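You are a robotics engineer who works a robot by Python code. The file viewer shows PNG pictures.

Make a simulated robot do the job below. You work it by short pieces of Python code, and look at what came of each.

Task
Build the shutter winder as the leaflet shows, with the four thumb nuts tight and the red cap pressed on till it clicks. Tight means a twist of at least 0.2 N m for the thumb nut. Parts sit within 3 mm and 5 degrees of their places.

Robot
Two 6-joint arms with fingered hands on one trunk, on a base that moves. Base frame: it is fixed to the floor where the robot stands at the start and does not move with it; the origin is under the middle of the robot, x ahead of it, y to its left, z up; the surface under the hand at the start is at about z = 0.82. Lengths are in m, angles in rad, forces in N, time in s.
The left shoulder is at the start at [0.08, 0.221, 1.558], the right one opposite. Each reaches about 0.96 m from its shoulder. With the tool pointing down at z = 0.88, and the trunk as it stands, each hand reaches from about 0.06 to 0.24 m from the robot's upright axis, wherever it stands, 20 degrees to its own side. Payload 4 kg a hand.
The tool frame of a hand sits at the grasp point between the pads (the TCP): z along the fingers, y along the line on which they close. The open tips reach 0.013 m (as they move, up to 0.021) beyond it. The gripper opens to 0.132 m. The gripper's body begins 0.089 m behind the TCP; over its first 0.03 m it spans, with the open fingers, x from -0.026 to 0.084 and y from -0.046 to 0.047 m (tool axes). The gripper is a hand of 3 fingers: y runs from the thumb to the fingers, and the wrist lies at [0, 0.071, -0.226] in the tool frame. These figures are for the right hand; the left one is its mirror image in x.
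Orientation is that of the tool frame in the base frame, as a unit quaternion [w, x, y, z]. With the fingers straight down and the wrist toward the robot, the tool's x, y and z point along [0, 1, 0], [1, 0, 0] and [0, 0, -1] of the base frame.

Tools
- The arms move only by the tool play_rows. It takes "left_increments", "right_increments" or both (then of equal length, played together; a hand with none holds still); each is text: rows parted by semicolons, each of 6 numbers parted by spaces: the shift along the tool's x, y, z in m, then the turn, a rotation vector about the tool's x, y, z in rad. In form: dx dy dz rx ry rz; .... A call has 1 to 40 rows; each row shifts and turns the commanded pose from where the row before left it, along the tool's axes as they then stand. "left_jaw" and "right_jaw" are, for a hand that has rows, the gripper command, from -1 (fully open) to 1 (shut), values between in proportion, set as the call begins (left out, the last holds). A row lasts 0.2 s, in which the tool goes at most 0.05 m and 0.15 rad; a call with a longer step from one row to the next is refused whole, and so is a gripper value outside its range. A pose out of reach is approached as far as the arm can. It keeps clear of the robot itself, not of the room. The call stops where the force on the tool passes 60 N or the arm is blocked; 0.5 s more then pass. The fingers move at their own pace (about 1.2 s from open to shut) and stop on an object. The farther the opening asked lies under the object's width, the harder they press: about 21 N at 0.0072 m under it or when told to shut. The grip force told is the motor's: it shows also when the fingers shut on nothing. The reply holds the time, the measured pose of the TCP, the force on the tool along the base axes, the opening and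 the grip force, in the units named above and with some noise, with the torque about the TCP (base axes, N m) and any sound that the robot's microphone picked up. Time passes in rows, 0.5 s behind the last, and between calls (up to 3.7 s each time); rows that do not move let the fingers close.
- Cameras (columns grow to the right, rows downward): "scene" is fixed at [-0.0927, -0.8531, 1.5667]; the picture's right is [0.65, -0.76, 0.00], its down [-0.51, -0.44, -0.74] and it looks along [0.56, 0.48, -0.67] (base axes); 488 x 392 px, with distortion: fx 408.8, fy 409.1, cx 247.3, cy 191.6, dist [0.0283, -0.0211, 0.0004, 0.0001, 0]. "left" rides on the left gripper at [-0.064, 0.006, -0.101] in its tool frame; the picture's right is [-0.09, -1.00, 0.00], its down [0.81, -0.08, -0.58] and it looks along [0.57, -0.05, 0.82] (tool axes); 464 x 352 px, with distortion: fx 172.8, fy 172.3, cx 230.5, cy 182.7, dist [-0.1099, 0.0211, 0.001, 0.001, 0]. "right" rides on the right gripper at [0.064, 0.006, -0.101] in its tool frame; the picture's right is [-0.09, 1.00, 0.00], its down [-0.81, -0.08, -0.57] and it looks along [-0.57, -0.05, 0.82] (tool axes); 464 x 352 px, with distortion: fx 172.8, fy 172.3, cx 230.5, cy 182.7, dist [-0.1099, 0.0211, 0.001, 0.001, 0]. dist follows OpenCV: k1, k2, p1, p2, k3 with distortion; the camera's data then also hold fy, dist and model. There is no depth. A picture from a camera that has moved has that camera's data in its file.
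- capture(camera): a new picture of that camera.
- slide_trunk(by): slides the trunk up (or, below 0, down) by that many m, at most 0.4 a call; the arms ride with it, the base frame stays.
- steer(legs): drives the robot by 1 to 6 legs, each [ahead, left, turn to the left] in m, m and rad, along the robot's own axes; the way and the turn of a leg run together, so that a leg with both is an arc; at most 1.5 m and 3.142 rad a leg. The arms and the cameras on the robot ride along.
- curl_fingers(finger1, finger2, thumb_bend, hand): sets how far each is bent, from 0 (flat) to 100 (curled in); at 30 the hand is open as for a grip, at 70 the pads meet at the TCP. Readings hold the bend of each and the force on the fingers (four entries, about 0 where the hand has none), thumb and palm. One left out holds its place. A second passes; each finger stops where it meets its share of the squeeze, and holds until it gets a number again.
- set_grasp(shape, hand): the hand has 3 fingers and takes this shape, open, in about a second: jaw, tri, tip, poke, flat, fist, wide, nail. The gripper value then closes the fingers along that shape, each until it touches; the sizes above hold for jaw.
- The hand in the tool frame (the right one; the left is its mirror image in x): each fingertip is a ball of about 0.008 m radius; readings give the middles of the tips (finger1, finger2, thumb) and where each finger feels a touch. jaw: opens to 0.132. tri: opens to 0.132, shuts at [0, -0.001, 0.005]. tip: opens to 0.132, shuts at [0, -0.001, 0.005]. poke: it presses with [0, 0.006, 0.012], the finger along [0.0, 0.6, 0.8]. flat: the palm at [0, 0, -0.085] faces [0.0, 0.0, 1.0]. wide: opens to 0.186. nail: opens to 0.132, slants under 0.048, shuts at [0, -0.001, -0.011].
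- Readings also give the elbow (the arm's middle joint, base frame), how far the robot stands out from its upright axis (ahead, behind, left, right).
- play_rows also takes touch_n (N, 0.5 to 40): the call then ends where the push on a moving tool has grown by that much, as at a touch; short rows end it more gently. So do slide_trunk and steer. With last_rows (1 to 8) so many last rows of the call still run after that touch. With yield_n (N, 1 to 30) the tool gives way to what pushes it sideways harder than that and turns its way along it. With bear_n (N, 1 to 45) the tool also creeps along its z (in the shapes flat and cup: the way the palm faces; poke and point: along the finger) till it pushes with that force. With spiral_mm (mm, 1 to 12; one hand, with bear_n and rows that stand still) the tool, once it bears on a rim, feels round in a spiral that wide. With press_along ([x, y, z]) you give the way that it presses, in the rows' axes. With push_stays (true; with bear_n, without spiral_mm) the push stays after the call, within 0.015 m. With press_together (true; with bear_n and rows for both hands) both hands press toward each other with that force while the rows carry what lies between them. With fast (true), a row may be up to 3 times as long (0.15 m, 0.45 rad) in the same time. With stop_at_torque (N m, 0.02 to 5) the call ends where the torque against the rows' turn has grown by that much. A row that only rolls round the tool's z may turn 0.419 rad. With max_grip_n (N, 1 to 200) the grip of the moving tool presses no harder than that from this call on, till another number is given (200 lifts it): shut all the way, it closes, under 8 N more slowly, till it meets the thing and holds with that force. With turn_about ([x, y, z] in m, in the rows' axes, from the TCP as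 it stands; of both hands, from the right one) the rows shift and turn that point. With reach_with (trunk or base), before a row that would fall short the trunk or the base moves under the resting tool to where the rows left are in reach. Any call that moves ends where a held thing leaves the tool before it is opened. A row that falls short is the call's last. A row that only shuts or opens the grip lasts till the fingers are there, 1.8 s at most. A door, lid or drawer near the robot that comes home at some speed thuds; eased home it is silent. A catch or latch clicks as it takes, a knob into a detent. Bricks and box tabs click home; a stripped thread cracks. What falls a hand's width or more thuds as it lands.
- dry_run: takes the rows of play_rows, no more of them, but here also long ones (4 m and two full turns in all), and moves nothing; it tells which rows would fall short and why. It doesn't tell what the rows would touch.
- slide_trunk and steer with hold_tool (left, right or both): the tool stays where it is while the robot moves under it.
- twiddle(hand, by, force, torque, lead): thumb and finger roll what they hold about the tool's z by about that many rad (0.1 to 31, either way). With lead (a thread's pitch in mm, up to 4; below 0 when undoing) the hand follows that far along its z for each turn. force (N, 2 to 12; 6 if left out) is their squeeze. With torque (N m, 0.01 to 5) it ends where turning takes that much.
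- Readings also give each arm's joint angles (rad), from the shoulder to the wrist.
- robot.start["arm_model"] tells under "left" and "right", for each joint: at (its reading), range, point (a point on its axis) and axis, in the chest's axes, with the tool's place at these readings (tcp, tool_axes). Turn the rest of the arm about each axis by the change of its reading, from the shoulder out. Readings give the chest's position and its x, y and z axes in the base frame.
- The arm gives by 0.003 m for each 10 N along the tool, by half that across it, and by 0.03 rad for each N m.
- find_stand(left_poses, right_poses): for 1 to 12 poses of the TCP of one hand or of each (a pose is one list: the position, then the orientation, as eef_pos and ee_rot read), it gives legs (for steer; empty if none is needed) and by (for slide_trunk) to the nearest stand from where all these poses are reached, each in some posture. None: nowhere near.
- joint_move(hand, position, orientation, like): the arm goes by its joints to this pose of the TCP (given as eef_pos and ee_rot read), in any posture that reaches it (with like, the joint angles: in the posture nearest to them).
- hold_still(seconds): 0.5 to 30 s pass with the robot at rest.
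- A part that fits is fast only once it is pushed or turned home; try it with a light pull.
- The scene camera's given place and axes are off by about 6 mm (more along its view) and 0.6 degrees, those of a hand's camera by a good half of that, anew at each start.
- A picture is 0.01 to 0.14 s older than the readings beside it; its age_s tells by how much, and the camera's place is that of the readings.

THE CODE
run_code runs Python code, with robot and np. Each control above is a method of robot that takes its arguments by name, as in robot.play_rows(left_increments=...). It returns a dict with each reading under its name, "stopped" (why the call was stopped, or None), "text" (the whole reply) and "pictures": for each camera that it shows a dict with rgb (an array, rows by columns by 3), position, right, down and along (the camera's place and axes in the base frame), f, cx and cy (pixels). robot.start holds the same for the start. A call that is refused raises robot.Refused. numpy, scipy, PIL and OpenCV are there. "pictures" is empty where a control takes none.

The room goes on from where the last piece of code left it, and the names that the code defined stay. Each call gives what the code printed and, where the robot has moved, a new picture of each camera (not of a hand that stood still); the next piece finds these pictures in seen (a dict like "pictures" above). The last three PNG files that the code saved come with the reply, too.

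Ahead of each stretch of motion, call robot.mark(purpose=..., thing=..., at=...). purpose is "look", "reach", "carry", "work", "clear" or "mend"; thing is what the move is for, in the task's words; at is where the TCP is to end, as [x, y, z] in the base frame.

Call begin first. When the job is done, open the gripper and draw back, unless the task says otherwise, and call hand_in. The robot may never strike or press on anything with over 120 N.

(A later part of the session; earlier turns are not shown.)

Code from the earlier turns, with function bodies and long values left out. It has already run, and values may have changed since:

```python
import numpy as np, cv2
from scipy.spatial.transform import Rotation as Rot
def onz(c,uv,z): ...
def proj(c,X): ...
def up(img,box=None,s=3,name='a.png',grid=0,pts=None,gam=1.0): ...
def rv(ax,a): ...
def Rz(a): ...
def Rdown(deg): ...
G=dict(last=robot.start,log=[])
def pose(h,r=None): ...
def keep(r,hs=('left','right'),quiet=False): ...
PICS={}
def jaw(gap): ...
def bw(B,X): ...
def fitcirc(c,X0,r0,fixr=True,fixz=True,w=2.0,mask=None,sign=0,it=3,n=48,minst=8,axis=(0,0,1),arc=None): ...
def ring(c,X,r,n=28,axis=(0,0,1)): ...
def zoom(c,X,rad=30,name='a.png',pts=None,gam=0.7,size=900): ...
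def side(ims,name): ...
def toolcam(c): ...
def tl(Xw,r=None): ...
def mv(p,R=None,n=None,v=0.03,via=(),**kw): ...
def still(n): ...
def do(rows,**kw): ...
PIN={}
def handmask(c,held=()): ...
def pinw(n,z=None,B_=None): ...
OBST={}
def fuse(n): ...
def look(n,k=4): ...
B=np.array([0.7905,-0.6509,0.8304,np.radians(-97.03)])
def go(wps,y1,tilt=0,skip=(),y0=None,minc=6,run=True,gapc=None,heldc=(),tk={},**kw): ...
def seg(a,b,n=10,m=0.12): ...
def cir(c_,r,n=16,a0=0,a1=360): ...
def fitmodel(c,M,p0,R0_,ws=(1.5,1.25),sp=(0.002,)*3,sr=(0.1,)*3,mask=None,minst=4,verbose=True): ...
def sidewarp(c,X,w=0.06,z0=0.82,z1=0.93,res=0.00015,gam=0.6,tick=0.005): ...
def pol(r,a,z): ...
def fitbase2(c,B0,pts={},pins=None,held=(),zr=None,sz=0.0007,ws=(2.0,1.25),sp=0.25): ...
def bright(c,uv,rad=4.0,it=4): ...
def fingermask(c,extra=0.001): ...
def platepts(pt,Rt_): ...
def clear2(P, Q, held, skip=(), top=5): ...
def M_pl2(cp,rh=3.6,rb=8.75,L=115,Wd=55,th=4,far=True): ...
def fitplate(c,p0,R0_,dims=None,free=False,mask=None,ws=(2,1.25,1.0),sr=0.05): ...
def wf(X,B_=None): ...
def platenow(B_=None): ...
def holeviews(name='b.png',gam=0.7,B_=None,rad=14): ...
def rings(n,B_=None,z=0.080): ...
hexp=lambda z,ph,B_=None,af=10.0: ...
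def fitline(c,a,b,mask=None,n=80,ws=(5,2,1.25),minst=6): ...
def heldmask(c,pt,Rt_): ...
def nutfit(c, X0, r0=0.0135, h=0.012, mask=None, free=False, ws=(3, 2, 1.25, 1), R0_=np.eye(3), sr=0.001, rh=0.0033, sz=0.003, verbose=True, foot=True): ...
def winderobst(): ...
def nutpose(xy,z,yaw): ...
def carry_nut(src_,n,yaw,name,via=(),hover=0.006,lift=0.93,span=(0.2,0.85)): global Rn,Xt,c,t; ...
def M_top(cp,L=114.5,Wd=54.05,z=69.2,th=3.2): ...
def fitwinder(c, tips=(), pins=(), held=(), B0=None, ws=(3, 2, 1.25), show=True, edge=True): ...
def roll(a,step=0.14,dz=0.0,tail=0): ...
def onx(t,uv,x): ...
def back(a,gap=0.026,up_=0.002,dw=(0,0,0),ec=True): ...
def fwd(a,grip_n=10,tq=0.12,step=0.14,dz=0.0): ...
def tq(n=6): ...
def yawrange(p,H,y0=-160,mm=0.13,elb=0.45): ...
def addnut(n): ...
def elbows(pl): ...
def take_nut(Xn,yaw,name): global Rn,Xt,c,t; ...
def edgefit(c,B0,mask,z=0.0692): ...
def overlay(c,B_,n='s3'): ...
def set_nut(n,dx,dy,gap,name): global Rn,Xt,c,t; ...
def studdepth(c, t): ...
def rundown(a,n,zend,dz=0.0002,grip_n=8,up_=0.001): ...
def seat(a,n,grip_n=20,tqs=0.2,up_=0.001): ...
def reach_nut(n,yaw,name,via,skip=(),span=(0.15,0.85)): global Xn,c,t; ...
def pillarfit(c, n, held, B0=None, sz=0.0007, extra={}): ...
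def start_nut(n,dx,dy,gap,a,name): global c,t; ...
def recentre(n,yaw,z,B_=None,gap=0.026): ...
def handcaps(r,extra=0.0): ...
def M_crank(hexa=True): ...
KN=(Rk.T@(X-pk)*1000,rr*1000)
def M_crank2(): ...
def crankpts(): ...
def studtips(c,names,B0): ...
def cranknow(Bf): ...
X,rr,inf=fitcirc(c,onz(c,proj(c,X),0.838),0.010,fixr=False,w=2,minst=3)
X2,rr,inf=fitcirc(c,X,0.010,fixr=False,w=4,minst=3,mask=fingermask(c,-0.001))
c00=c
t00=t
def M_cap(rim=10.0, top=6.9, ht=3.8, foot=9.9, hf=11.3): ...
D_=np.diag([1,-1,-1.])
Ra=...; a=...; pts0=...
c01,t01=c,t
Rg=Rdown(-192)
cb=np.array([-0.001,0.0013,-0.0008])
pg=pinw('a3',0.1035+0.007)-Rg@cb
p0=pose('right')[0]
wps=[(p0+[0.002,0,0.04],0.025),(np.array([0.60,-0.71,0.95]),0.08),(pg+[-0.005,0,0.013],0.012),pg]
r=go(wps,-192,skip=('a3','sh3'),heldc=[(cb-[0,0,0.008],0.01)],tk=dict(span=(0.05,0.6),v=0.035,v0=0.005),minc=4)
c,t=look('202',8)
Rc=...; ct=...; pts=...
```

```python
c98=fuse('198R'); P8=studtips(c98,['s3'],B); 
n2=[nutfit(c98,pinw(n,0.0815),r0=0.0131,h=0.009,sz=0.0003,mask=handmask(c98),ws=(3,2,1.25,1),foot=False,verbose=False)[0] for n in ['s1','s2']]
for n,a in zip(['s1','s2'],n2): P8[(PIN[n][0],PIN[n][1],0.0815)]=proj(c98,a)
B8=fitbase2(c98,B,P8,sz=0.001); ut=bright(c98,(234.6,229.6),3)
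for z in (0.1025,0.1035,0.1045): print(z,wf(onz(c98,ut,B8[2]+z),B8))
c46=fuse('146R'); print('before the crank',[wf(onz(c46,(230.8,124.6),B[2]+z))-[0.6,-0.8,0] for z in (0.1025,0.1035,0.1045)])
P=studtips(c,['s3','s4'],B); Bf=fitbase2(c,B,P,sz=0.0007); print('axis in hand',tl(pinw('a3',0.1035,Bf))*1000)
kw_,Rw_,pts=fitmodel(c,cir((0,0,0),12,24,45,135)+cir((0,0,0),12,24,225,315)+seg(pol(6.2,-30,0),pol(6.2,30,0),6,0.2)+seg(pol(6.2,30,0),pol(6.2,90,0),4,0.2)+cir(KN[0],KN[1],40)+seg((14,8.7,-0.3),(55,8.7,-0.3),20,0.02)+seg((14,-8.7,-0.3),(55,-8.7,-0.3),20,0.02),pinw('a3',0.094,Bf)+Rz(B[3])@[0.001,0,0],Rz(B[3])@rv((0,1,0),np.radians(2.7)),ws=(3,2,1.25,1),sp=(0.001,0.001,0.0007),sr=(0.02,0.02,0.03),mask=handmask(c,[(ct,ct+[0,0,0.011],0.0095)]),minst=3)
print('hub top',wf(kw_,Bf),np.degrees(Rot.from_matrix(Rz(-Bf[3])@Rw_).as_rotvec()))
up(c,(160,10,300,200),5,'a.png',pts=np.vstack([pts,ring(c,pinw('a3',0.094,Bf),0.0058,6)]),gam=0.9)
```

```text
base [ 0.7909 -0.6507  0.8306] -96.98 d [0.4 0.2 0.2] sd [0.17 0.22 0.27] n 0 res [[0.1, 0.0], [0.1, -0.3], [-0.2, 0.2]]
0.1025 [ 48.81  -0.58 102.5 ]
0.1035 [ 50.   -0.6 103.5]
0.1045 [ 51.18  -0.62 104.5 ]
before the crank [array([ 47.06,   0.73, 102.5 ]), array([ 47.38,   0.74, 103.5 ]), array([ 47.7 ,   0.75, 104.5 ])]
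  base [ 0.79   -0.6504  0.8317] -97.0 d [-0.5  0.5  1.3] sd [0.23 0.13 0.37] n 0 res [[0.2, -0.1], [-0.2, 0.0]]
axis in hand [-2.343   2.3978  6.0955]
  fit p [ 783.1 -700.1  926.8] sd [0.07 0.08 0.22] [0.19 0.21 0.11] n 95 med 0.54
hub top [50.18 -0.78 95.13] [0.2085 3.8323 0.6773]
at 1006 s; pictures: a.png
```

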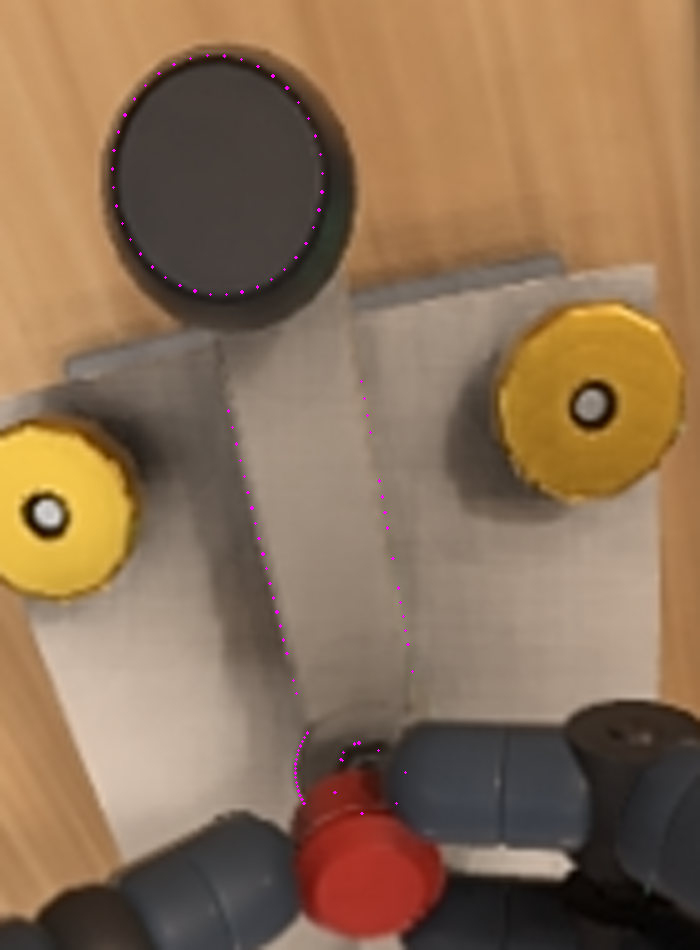

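```python
TIP=np.array([0.0497,-0.00065,0.1033])
r=do('0.0001 0.001 0.0015 0 0 0; 0.0001 0.0009 0.0015 0 0 0; '+still(1))
c,t=look('203',8)
ct,Rc,pts=fitmodel(t,M_cap(),ct,D_,ws=(2,1.25,1),sp=(0.002,0.002,0.0004),sr=(0.1,0.1,0.001),mask=fingermask(c,-0.002),minst=2); print(np.degrees(Rc[:2,2]))
P=studtips(c,['s3','s4'],Bf); Bf=fitbase2(c,B,P,sz=0.0007); print('tip in hand',tl(bw(Bf,TIP))*1000)
zoom(t,[0,0,-0.002],32,'a.png',pts=np.vstack([pts,ring(c,bw(Bf,TIP*[1,1,0]+[-0.0003,0,0.094]),0.0058,18)]),gam=0.7)
```

```text
t 1006.3 stopped: None
  right [ 0.7846 -0.7012  0.9366] yaw 168.0 z [-0.0044 -0.001  -1.    ] F [0.5, 0.3, -0.5] T [0.0, -0.01, 0.02] gap 0.0115 grip 6.7 ff [3.9, 2.4, 0.0, 0.0, 5.4, 0.0]
  > right joints allow a turn about the tool's z of: [0.175, -2.094]
  fit p [ -0.6   1.3 -12.3] sd [0.21 0.07 0.31] [0.72 0.52 0.06] n 51 med 0.48
[1.9055 4.6936]
  base [ 0.791  -0.6512  0.8311] -97.04 d [ 0.5 -0.3  0.7] sd [0.23 0.13 0.36] n 0 res [[0.1, -0.0], [-0.1, -0.0]]
tip in hand [-0.5202  0.7899  2.6144]
at 1006 s; pictures: scene, right, a.png
```

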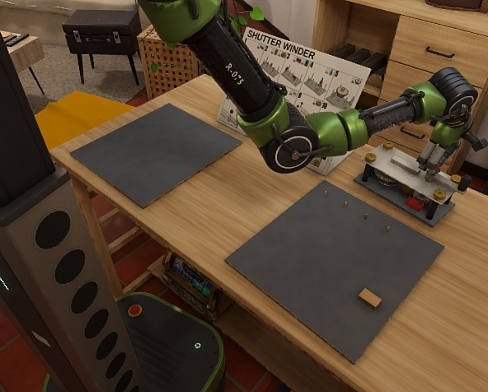

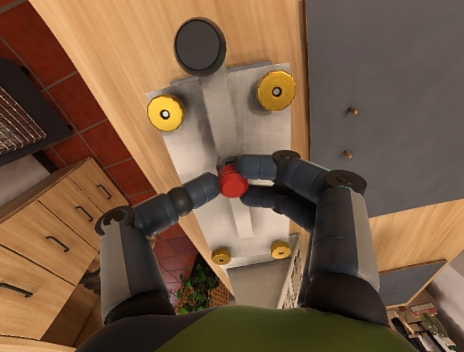

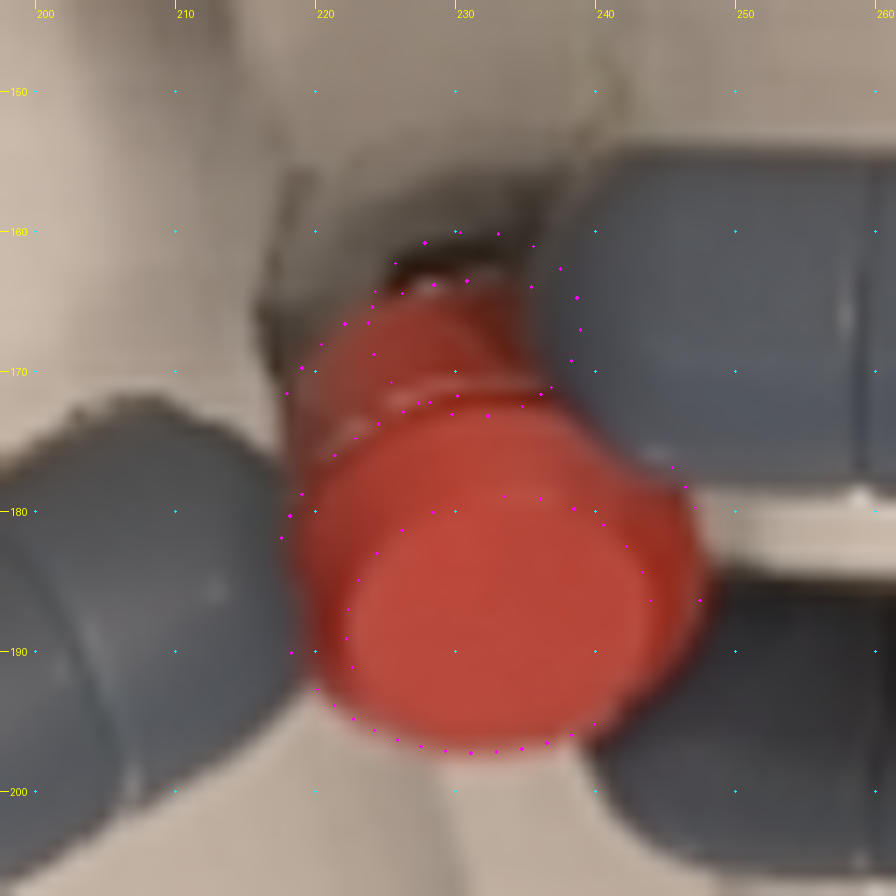

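```python
z0=pose('right')[0][2]
r=do('; '.join(['0 0 0.0015 0 0 0']*8),touch_n=3); print('down',(z0-r['right_eef_pos'][2])*1000,r['right_fingertips'],r.get('right_touch'))
c,t=look('204',8)
ct,Rc,pts=fitmodel(t,M_cap(),ct,D_,ws=(3,2,1.25,1),sp=(0.002,0.002,0.001),sr=(0.1,0.1,0.001),mask=fingermask(c,-0.002),minst=2); print(np.degrees(Rc[:2,2]))
P=studtips(c,['s3','s4'],Bf); Bf=fitbase2(c,B,P,sz=0.0007); print('tip in hand',tl(bw(Bf,TIP))*1000)
zoom(t,[0,0,-0.002],32,'a.png',gam=0.7)
```

```text
t 1008.6 stopped: None
  right [ 0.7845 -0.7007  0.9251] yaw 168.0 z [-0.0044 -0.001  -1.    ] F [-0.5, -0.3, -0.4] T [-0.02, 0.0, 0.02] gap 0.0115 grip 6.6 ff [4.1, 2.9, 0.0, 0.0, 5.3, 0.0]
  > right joints allow a turn about the tool's z of: [0.175, -1.92]
down 11.961916299209507 [[0.0123, 0.0118, -0.0106], [-0.0115, 0.0132, -0.0107], [0.0001, -0.0149, -0.0119]] [[0.0073, 0.0073, -0.0099], [-0.0074, 0.0075, -0.0104], [-0.0003, -0.0094, -0.0133]]
  fit p [ -1.9   0.9 -11.6] sd [0.27 0.08 0.41] [0.77 0.49 0.06] n 56 med 0.57
[1.1132 2.0223]
  base [ 0.7906 -0.6511  0.8317] -97.0 d [ 0.1 -0.2  1.3] sd [0.22 0.12 0.31] n 0 res [[0.2, -0.1], [-0.1, 0.0]]
tip in hand [-0.4265  0.9572 -9.7325]
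at 1009 s; pictures: scene, right, a.png
```

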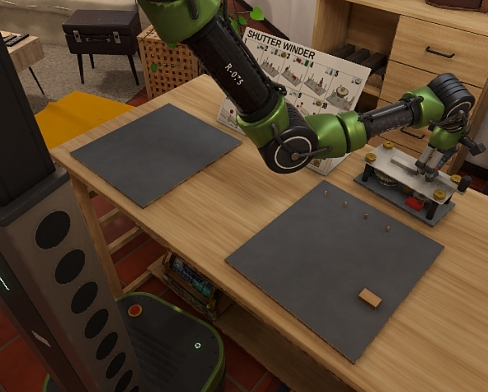

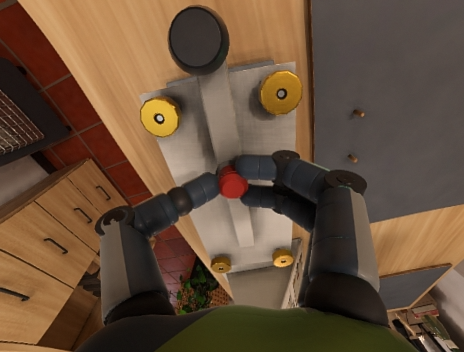

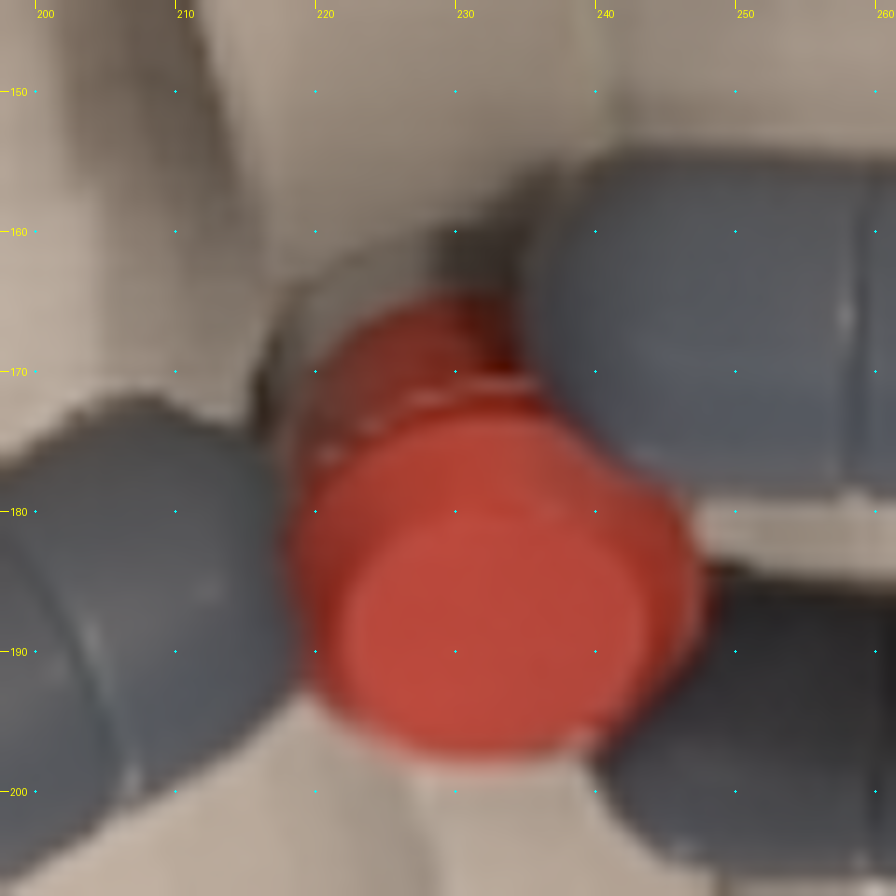

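```python
import inspect
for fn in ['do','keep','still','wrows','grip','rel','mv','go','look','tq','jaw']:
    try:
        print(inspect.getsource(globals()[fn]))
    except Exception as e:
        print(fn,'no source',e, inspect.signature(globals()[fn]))
print([k for k in G.keys()][:60] if isinstance(G,dict) else type(G))
from PIL import Image
r=robot.capture(camera='right')
im=r['pictures']['right']['rgb']
Image.fromarray(im).resize((im.shape[1]*3,im.shape[0]*3),Image.LANCZOS).save('/tmp/now_right.png')
r=robot.capture(camera='scene')
im=r['pictures']['scene']['rgb']
Image.fromarray(im).resize((im.shape[1]*3,im.shape[0]*3),Image.LANCZOS).save('/tmp/now_scene.png')
```

```text
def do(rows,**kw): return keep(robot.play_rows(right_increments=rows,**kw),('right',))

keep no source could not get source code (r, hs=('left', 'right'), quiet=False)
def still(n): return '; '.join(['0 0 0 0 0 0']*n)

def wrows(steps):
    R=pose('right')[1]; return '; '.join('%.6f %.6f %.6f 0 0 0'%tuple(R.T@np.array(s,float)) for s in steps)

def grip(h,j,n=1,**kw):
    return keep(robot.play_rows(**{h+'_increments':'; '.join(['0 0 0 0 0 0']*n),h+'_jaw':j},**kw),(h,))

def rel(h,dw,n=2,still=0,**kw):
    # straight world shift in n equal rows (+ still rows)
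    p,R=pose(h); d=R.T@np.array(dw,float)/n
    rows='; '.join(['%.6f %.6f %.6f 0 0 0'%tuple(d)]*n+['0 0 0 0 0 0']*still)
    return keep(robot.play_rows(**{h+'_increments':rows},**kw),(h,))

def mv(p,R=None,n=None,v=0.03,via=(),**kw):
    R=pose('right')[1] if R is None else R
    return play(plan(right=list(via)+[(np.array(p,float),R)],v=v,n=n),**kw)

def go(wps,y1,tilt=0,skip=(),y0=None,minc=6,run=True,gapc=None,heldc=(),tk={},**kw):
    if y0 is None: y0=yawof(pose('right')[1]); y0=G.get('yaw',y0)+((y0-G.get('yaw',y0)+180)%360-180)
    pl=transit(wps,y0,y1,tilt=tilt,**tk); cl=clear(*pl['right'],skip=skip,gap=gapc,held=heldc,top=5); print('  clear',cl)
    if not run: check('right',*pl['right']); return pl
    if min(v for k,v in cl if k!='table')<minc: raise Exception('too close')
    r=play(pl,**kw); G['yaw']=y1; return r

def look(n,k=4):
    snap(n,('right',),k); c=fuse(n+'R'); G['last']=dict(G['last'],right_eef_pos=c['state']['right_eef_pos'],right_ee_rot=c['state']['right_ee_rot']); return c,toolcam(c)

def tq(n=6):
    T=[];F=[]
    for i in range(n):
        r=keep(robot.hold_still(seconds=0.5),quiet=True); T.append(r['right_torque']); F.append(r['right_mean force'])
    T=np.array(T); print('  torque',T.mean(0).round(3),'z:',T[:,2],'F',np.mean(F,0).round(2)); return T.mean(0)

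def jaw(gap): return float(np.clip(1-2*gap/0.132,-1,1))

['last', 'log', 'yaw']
at 1009 s; pictures: now_right.png, now_scene.png
```

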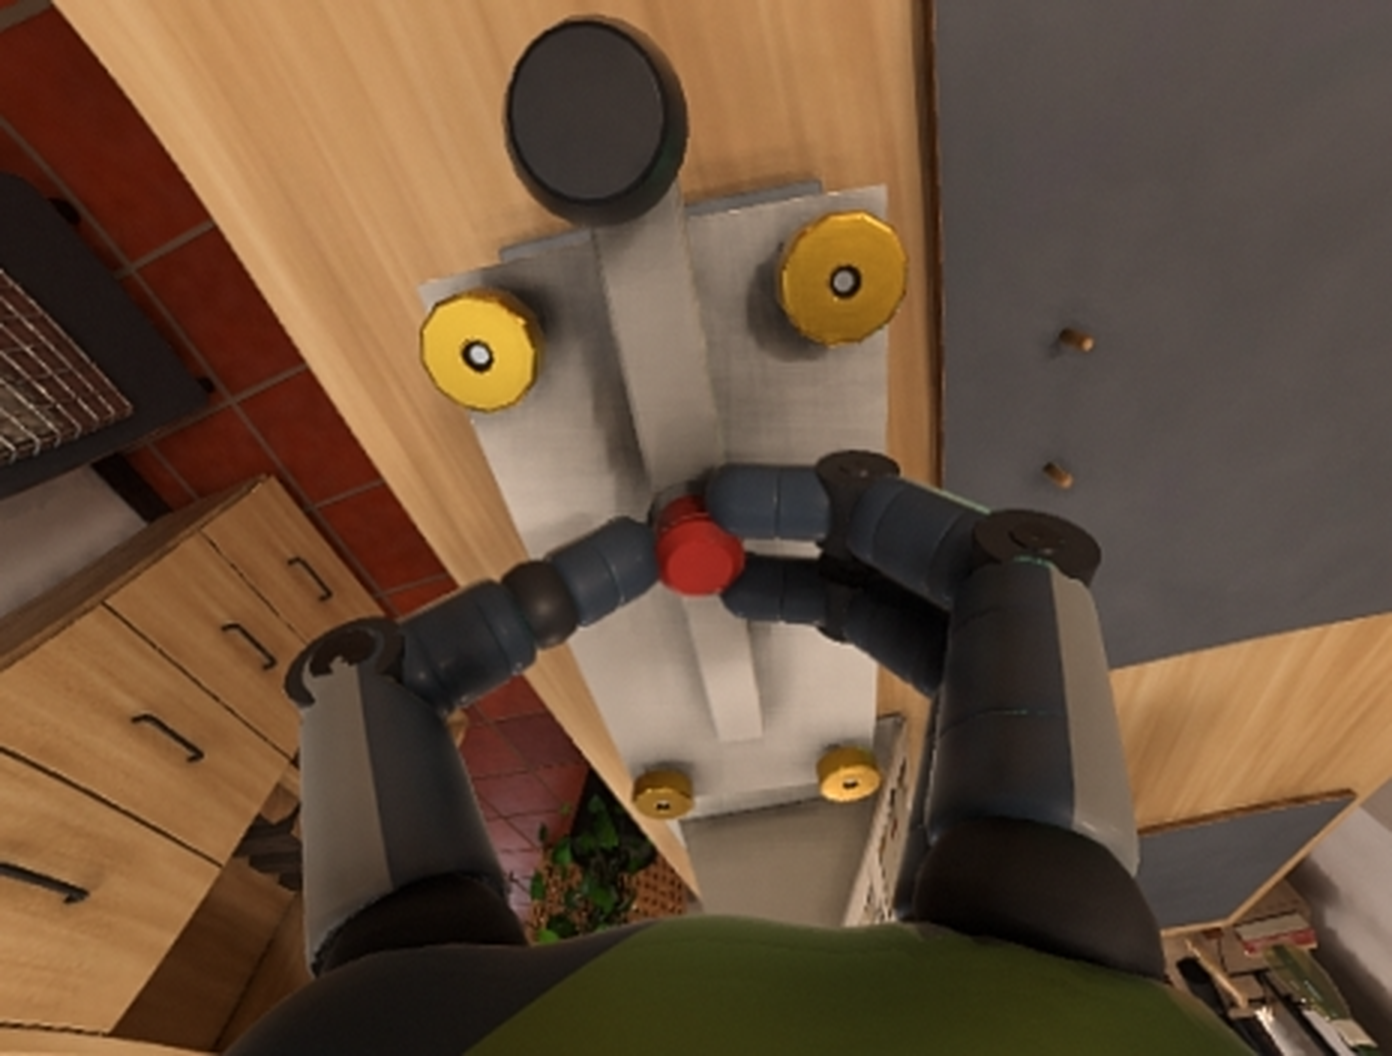

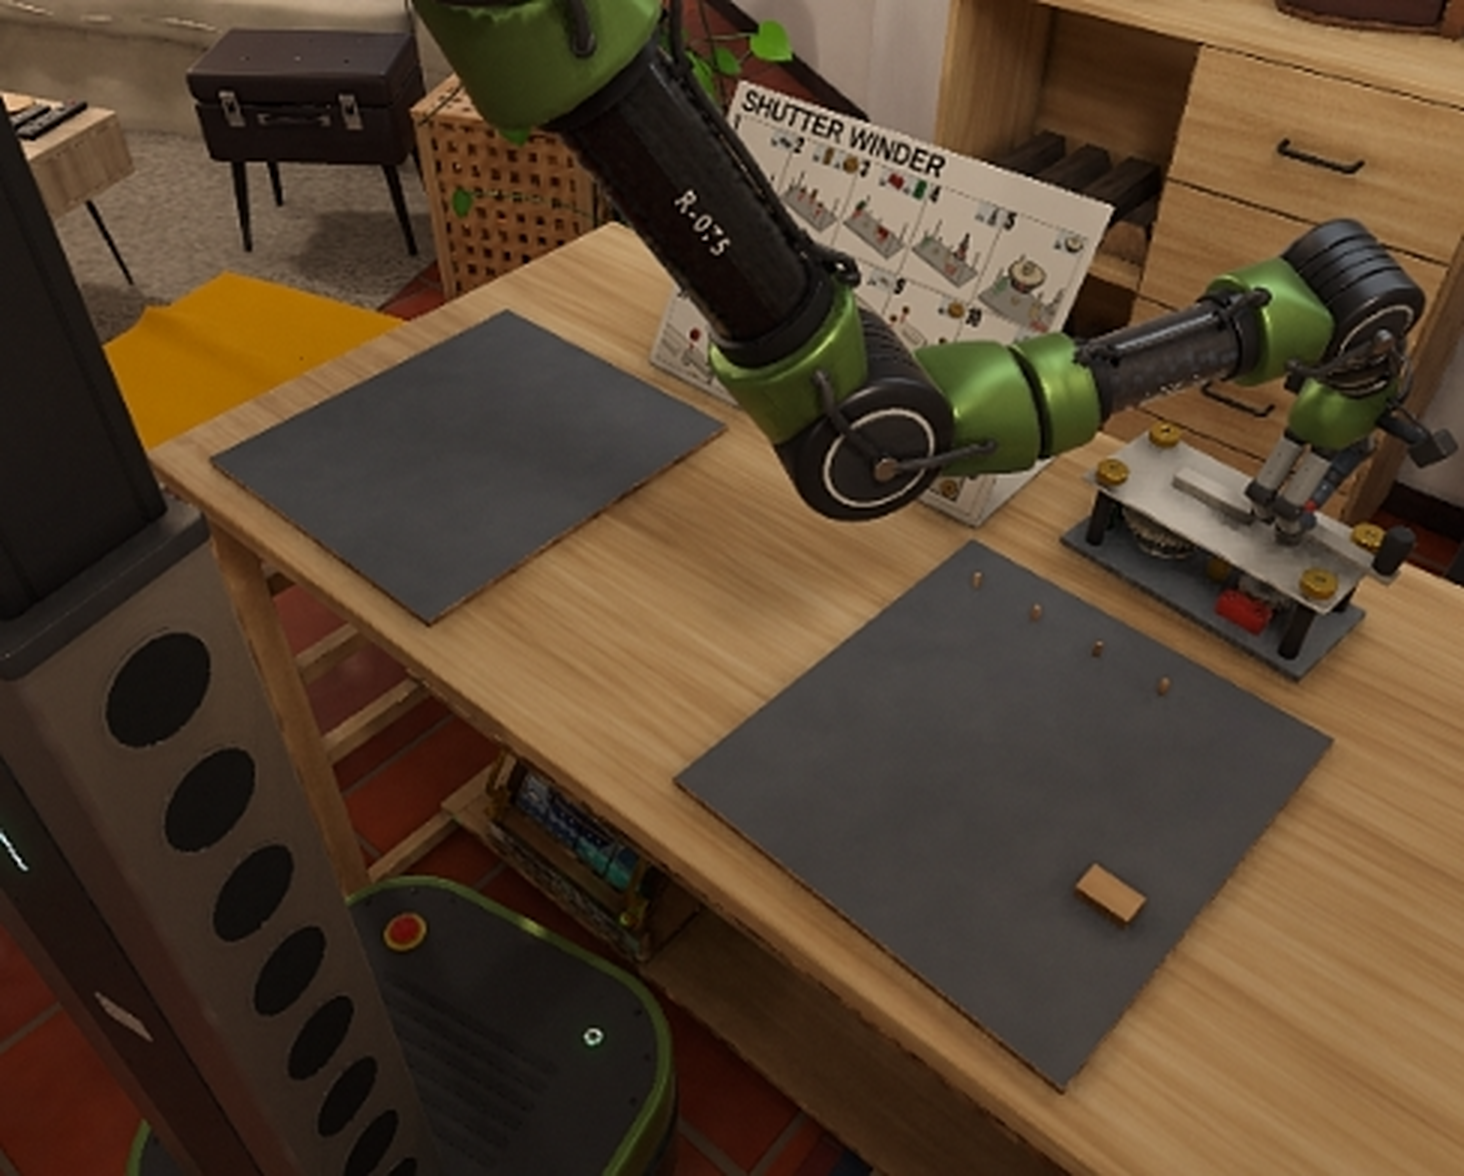

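```python
r=keep(robot.hold_still(seconds=0.5)); print(r['text'])
robot.mark(purpose='work',thing='red cap',at=[0.7845,-0.7007,0.922])
r=do(still(10),bear_n=10,right_jaw=1,max_grip_n=15)
print(r['text'])
c,t=look('205',4)
```

```text
t 1009.2 stopped: None
  left [0.0519 0.5323 0.9859] yaw -18.8 z [-0.0023  0.0033 -1.    ] F [-0.2, -0.3, 0.2] T [0.03, 0.01, 0.01] gap 0.1317 grip 0.0 ff [0.1, 0.0, 0.0, 0.1, 0.0, 0.1]
  right [ 0.7846 -0.7008  0.925 ] yaw 168.0 z [-0.0044 -0.001  -1.    ] F [0.3, 0.5, 0.7] T [0.01, -0.02, 0.0] gap 0.0115 grip 6.5 ff [4.1, 3.0, 0.0, 0.1, 5.0, 0.0]
t: 1009.2
left_eef_pos: [0.0519, 0.5323, 0.9859]
left_ee_rot: [-0.002, 0.813, 0.582, 0.0]
left_ft_force: [-0.2, -0.3, 0.2]
left_mean force: [-0.11, -0.41, 0.02]
left_torque: [0.03, 0.01, 0.01]
left_finger_gap: 0.1317
left_finger_force: 0.0
left_shape: jaw
left_bend: [30.0, 30.0, 30.0]
left_finger forces: [0.1, 0.0, 0.0, 0.1, 0.0, 0.1]
left_fingertips: [[-0.0121, 0.0735, 0.0043], [0.0119, 0.0742, 0.0045], [-0.0002, -0.0748, 0.0043]]
left_joint angles: [1.489, 0.314, 0.0, 1.669, -0.621, -1.621, -2.162]
left_elbow: [0.1575, 0.1791, 1.1102]
right_eef_pos: [0.7846, -0.7008, 0.925]
right_ee_rot: [-0.002, -0.629, 0.777, 0.001]
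right_ft_force: [0.3, 0.5, 0.7]
right_mean force: [-0.07, 0.8, -0.04]
right_torque: [0.01, -0.02, 0.0]
right_finger_gap: 0.0115
right_finger_force: 6.5
right_shape: nail
right_bend: [73.0, 73.0, 52.0]
right_finger forces: [4.1, 3.0, 0.0, 0.1, 5.0, 0.0]
right_fingertips: [[0.0123, 0.0118, -0.0106], [-0.0115, 0.0132, -0.0107], [0.0001, -0.0149, -0.0119]]
right_touch: [[0.0072, 0.0068, -0.0089], [-0.0065, 0.0076, -0.0105], [0.0002, -0.0089, -0.0129]]
right_joint angles: [0.757, 0.431, 0.0, 1.312, 0.248, -1.089, 2.752]
right_elbow: [0.4232, -0.5047, 1.1311]
trunk travel left (down, up): [-0.707, 0.133]
robot x, y, heading: [0.1384, -0.2003, 0.204]
stands out: [0.606, 0.29, 0.788, 0.699]
chest position: [0.141, -0.2001, 1.4543]
chest axes: [[0.9804, 0.197, -0.0015], [-0.197, 0.9804, -0.0003], [0.0014, 0.0006, 1.0]]
t 1011.3 stopped: None
  right [ 0.7857 -0.7004  0.9233] yaw 167.8 z [ 0.001  -0.0044 -1.    ] F [-0.3, 1.7, 10.0] T [0.04, 0.04, -0.02] gap 0.0112 grip 14.6 ff [10.1, 8.8, 0.0, 0.0, 16.9, 0.0]
  > right joints allow a turn about the tool's z of: [0.175, -1.92]
t: 1011.3
left_eef_pos: [0.0521, 0.5326, 0.9858]
left_ee_rot: [-0.001, 0.813, 0.582, 0.0]
left_ft_force: [0.5, -0.4, 0.0]
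left_mean force: [-0.14, 0.04, 0.15]
left_torque: [-0.01, 0.02, 0.0]
left_finger_gap: 0.1317
left_finger_force: 0.0
left_shape: jaw
left_bend: [30.0, 30.0, 30.0]
left_finger forces: [0.0, 0.0, 0.0, 0.1, 0.0, 0.0]
left_fingertips: [[-0.0121, 0.0735, 0.0043], [0.0119, 0.0742, 0.0045], [-0.0002, -0.0748, 0.0043]]
left_joint angles: [1.489, 0.314, 0.0, 1.669, -0.621, -1.623, -2.162]
left_elbow: [0.1575, 0.1791, 1.1102]
right_eef_pos: [0.7857, -0.7004, 0.9233]
right_ee_rot: [-0.001, -0.628, 0.778, -0.002]
right_ft_force: [-0.3, 1.7, 10.0]
right_mean force: [0.02, 1.25, 8.31]
right_torque: [0.04, 0.04, -0.02]
right_finger_gap: 0.0112
right_finger_force: 14.6
right_shape: nail
right_bend: [73.0, 73.0, 53.0]
right_finger forces: [10.1, 8.8, 0.0, 0.0, 16.9, 0.0]
right_fingertips: [[0.0121, 0.0111, -0.0116], [-0.012, 0.0134, -0.0124], [0.0004, -0.0129, -0.0128]]
right_touch: [[0.0075, 0.0069, -0.0078], [-0.0073, 0.0084, -0.0085], [-0.0006, -0.0078, -0.0116]]
right_joint angles: [0.757, 0.435, 0.0, 1.299, 0.251, -1.075, 2.749]
right_elbow: [0.4223, -0.5034, 1.1321]
right joints allow a turn about the tool's z of: [0.175, -1.92]
trunk travel left (down, up): [-0.707, 0.133]
robot x, y, heading: [0.1384, -0.2003, 0.204]
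stands out: [0.606, 0.29, 0.789, 0.699]
chest position: [0.14, -0.2007, 1.455]
chest axes: [[0.9804, 0.197, -0.0007], [-0.197, 0.9804, -0.0014], [0.0004, 0.0015, 1.0]]
at 1011 s; pictures: scene
```

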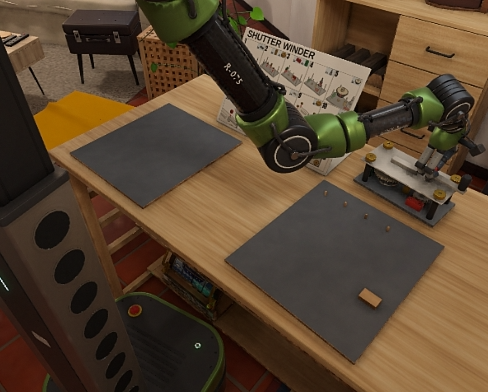

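```python
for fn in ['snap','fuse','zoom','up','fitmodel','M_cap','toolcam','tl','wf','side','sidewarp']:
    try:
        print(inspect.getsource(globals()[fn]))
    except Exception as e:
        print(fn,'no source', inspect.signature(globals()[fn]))
print(c.keys(), c['rgb'].shape)
c4=fuse('204R')
def crop(c,box,s=8):
    im=c['rgb']; k=im.shape[1]/464
    x0,y0,x1,y1=[int(v*k) for v in box]
    return Image.fromarray(np.clip(im[y0:y1,x0:x1],0,255).astype(np.uint8)).resize((int((box[2]-box[0])*s),int((box[3]-box[1])*s)),Image.BICUBIC)
a=crop(c4,(190,135,280,225)); b=crop(c,(190,135,280,225))
W=Image.new('RGB',(a.width*2,a.height)); W.paste(a,(0,0)); W.paste(b,(a.width,0)); W.save('/tmp/cmp.png')
```

```text
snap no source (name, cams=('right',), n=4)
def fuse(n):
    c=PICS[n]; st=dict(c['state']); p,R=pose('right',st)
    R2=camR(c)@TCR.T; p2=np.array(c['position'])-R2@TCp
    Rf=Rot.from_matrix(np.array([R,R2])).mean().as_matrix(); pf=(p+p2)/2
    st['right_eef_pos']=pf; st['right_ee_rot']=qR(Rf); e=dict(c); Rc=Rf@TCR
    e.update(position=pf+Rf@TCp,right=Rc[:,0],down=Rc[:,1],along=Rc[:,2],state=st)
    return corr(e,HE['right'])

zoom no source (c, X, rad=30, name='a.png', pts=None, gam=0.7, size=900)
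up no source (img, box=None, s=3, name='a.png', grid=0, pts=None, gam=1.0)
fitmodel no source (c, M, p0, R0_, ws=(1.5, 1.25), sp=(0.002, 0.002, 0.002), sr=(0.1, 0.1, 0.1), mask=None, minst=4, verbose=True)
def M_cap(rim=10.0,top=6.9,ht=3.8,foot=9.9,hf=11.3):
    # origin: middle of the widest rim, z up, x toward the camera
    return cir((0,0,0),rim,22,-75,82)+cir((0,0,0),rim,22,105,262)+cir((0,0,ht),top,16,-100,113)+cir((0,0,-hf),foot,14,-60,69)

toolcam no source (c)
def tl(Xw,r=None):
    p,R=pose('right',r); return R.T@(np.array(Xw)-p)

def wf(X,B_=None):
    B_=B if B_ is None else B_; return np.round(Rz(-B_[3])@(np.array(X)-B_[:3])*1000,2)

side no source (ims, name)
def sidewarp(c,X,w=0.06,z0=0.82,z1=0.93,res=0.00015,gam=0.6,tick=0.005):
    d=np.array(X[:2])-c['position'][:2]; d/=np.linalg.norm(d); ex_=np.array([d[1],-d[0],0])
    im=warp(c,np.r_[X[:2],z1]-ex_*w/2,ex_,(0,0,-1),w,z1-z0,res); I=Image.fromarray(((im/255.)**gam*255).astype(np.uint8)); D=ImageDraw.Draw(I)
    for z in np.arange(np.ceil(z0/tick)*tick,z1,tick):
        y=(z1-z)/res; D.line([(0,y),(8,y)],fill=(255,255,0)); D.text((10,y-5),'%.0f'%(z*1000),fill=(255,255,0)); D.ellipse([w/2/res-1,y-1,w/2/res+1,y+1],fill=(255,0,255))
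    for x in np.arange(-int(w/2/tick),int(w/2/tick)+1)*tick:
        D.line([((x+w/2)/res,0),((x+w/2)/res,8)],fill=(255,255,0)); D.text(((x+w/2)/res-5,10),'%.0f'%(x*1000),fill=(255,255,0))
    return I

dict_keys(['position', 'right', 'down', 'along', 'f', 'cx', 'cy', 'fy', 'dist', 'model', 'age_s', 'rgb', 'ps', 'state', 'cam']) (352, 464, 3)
at 1011 s; pictures: cmp.png
```

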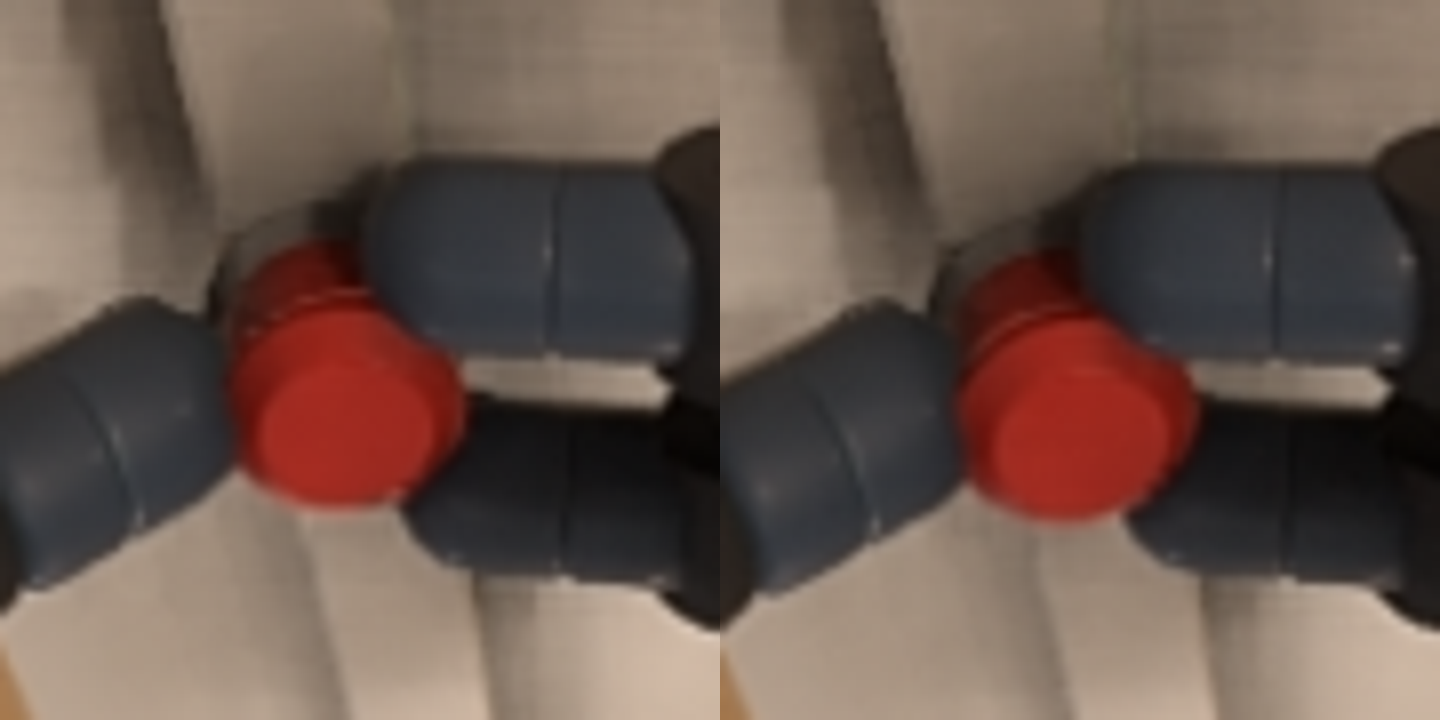

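```python
r=do(still(10),bear_n=20,right_jaw=1,max_grip_n=25)
print(r['right_fingertips'],r['right_touch'],r['right_mean force'])
c6,t=look('206',4)
a=crop(c,(190,135,280,225)); b=crop(c6,(190,135,280,225))
W=Image.new('RGB',(a.width*2,a.height)); W.paste(a,(0,0)); W.paste(b,(a.width,0)); W.save('/tmp/cmp.png')
```

```text
t 1013.5 stopped: None
  right [ 0.7857 -0.7004  0.9202] yaw 167.7 z [ 0.0091 -0.0081 -0.9999] F [-1.2, 2.6, 19.1] T [0.03, 0.09, -0.04] gap 0.0138 grip 21.0 ff [16.4, 16.7, 0.1, 0.0, 27.6, 0.0]
  > right joints allow a turn about the tool's z of: [0.175, -1.92]
[[0.0123, 0.0116, -0.0126], [-0.0126, 0.0123, -0.0127], [-0.0001, -0.0119, -0.0158]] [[0.0092, 0.0078, -0.012], [-0.0075, 0.0091, -0.0116], [-0.0003, -0.007, -0.0138]] [-0.55, 1.73, 16.68]
at 1014 s; pictures: scene, right, cmp.png
```

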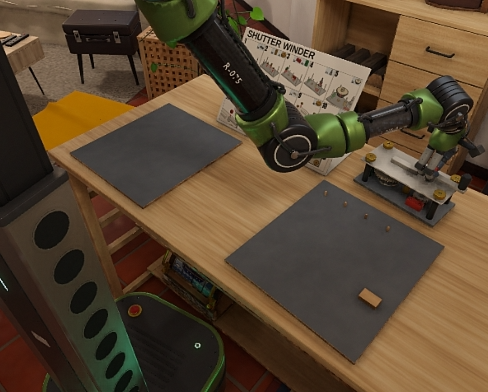

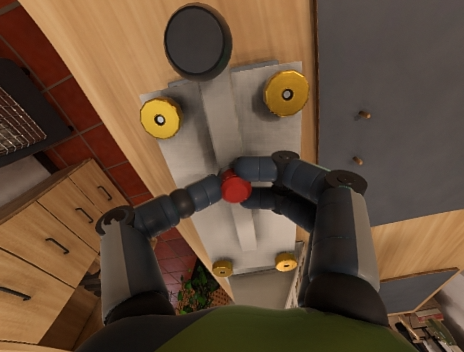

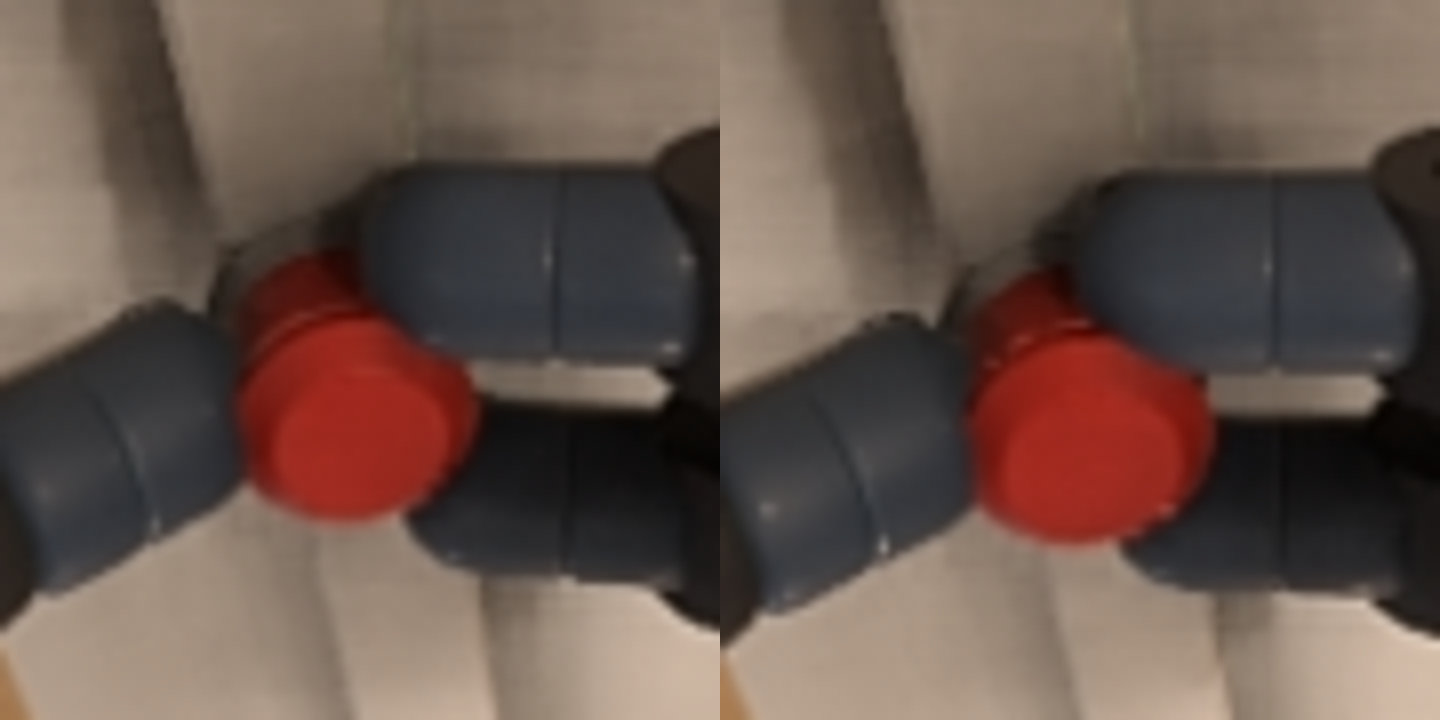

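```python
print(r['text'])
print(type(G['log']),len(G['log']))
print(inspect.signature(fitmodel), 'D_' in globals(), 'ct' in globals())
print(ct, D_)
for nm in ['204R','205R','206R']:
    cc=fuse(nm); tt=toolcam(cc)
    res=fitmodel(tt,M_cap(),np.array([-0.0019,0.0009,-0.0116+{'204R':0,'205R':-0.0015,'206R':-0.004}[nm]]),D_)
    print(nm,res if not isinstance(res,tuple) else [np.round(x,4) if isinstance(x,np.ndarray) and x.size<10 else type(x) for x in res])
```

```text
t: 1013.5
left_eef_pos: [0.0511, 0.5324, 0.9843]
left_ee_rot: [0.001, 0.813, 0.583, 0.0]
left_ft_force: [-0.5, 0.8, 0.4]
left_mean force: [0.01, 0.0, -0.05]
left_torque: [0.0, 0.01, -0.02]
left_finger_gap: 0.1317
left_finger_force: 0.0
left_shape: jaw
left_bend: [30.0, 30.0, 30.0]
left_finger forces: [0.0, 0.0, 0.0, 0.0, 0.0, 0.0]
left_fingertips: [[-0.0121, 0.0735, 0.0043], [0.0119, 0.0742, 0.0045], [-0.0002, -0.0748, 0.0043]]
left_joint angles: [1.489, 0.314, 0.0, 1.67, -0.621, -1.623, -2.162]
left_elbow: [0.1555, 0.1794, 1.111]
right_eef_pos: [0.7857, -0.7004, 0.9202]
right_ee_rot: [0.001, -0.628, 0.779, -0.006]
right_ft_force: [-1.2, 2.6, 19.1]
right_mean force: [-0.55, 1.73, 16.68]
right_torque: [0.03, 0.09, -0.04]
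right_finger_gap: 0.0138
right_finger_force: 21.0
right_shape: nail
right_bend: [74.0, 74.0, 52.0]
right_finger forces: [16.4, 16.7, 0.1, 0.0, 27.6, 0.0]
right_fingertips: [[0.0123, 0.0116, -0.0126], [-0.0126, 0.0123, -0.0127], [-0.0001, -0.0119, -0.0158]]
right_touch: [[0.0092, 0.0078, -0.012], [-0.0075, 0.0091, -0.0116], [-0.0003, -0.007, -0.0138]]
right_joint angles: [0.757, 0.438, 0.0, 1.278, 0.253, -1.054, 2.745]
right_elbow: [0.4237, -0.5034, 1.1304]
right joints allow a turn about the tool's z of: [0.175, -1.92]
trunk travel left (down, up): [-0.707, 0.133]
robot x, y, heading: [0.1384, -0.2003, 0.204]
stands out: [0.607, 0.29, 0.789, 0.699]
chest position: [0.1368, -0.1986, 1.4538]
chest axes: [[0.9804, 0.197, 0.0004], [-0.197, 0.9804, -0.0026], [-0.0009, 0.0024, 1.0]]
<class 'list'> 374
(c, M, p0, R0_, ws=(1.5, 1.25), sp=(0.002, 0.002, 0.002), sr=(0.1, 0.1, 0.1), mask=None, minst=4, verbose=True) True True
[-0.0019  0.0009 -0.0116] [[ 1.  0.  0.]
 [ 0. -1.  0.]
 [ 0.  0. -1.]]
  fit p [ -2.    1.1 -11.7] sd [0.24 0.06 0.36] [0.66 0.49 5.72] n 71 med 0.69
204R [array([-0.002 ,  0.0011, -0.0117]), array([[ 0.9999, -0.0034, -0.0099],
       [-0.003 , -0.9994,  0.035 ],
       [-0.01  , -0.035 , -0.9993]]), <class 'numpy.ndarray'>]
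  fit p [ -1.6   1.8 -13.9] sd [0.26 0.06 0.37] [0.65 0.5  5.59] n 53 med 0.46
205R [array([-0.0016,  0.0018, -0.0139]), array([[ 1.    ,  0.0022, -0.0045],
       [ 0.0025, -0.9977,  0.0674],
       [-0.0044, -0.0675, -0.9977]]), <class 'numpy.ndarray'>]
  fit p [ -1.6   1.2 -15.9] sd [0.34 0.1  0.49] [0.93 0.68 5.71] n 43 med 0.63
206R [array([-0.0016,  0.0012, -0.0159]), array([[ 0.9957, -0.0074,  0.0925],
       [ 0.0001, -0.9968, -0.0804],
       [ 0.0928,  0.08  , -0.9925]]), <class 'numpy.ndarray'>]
at 1014 s; pictures: none, as the robot has not moved
```

```python
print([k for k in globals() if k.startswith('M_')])
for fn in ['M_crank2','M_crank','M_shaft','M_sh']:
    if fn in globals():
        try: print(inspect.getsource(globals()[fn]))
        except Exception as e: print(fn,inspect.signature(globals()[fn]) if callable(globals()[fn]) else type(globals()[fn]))
print(list(PICS.keys())[-60:])
print(type(G['log'][0]))
import re
ks=set()
for e in G['log']:
    if isinstance(e,dict):
        ks|=set(e.keys())
print(ks)
for e in G['log']:
    tx=e.get('text','') if isinstance(e,dict) else str(e)
    for ln in tx.split('\n'):
        if re.search('sound|click|thud|heard|micro',ln): print(e.get('t') if isinstance(e,dict) else '',ln[:200])
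import os
print(sorted(os.listdir('/tmp'))[:100]); print(os.getcwd(), sorted(os.listdir('.'))[:200])
```

```text
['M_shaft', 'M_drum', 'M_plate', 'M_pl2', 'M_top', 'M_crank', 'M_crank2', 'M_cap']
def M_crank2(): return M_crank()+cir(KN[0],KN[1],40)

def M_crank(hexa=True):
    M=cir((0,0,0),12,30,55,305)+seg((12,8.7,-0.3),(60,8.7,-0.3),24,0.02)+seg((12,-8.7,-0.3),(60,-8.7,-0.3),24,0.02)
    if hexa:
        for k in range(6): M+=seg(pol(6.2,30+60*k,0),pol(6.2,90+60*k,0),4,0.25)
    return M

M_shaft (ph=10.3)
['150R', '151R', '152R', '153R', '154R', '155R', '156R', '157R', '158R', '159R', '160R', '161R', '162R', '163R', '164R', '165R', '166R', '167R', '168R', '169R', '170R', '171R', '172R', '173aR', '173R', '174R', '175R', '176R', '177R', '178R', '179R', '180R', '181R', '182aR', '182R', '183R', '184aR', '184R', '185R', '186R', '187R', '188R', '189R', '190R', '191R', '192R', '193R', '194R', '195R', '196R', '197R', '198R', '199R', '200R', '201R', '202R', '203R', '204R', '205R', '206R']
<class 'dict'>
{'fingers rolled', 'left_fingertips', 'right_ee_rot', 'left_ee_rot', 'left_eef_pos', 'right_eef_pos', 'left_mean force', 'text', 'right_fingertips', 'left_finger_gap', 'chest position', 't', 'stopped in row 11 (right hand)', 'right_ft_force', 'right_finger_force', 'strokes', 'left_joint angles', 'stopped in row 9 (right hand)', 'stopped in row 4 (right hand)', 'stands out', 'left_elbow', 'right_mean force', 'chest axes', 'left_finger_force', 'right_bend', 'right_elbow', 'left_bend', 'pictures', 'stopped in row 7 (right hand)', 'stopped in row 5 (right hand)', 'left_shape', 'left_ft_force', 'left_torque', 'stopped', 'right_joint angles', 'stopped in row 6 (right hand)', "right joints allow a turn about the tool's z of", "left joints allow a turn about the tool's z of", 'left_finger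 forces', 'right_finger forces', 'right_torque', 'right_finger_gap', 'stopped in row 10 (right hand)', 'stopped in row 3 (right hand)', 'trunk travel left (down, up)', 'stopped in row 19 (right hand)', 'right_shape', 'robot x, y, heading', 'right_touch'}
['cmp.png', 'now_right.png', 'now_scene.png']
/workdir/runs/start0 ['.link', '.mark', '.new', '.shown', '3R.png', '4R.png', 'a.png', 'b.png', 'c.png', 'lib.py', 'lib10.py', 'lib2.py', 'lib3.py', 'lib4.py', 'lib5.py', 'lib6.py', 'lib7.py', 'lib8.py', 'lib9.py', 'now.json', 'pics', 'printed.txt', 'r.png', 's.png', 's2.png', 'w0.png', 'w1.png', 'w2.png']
at 1014 s; pictures: none, as the robot has not moved
```

```python
tip=bw(B,TIP); print(tip)
for k in list(PICS.keys()):
    if k.endswith('R'):
        cc=PICS[k]; d=np.array(tip)-np.array(cc['position']); 
        if cc['state'].get('t',0)>600 and np.linalg.norm(d)<0.2:
            el=np.degrees(np.arctan2(-d[2],np.linalg.norm(d[:2]))); print(k,round(cc['state']['t']),round(np.linalg.norm(d),3),round(el),end=' | ')
```

```text
[ 0.7838 -0.7001  0.9337]
165R 630 0.131 31 | 166R 674 0.131 30 | 167R 692 0.141 28 | 168R 697 0.139 28 | 171R 716 0.196 26 | 172R 717 0.195 24 | 173aR 719 0.192 22 | 173R 722 0.115 36 | 174R 752 0.177 22 | 175R 788 0.115 36 | 176R 822 0.135 29 | 177R 829 0.113 36 | 178R 835 0.172 23 | 179R 839 0.16 25 | 180R 843 0.15 26 | 183R 862 0.165 30 | 184aR 864 0.159 27 | 184R 867 0.113 37 | 185R 871 0.157 26 | 186R 907 0.11 38 | 187R 946 0.11 38 | 188R 958 0.125 32 | 189R 959 0.126 31 | 190R 968 0.107 38 | 191R 974 0.107 38 | 195R 987 0.147 50 | 196R 988 0.141 51 | 197R 991 0.119 40 | 198R 993 0.117 39 | 202R 1006 0.126 59 | 203R 1006 0.123 58 | 204R 1009 0.113 55 | 205R 1011 0.112 54 | 206R 1014 0.108 54 |
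at 1014 s; pictures: none, as the robot has not moved
```

```python
ims=[sidewarp(fuse(k),tip,w=0.05,z0=0.89,z1=0.95,res=0.0001) for k in ['177R','189R','191R']]
side(ims,'a.png')
ims=[sidewarp(fuse(k),tip,w=0.05,z0=0.89,z1=0.95,res=0.0001) for k in ['197R','198R','202R']]
side(ims,'b.png')
```

```text
at 1014 s; pictures: a.png, b.png
```

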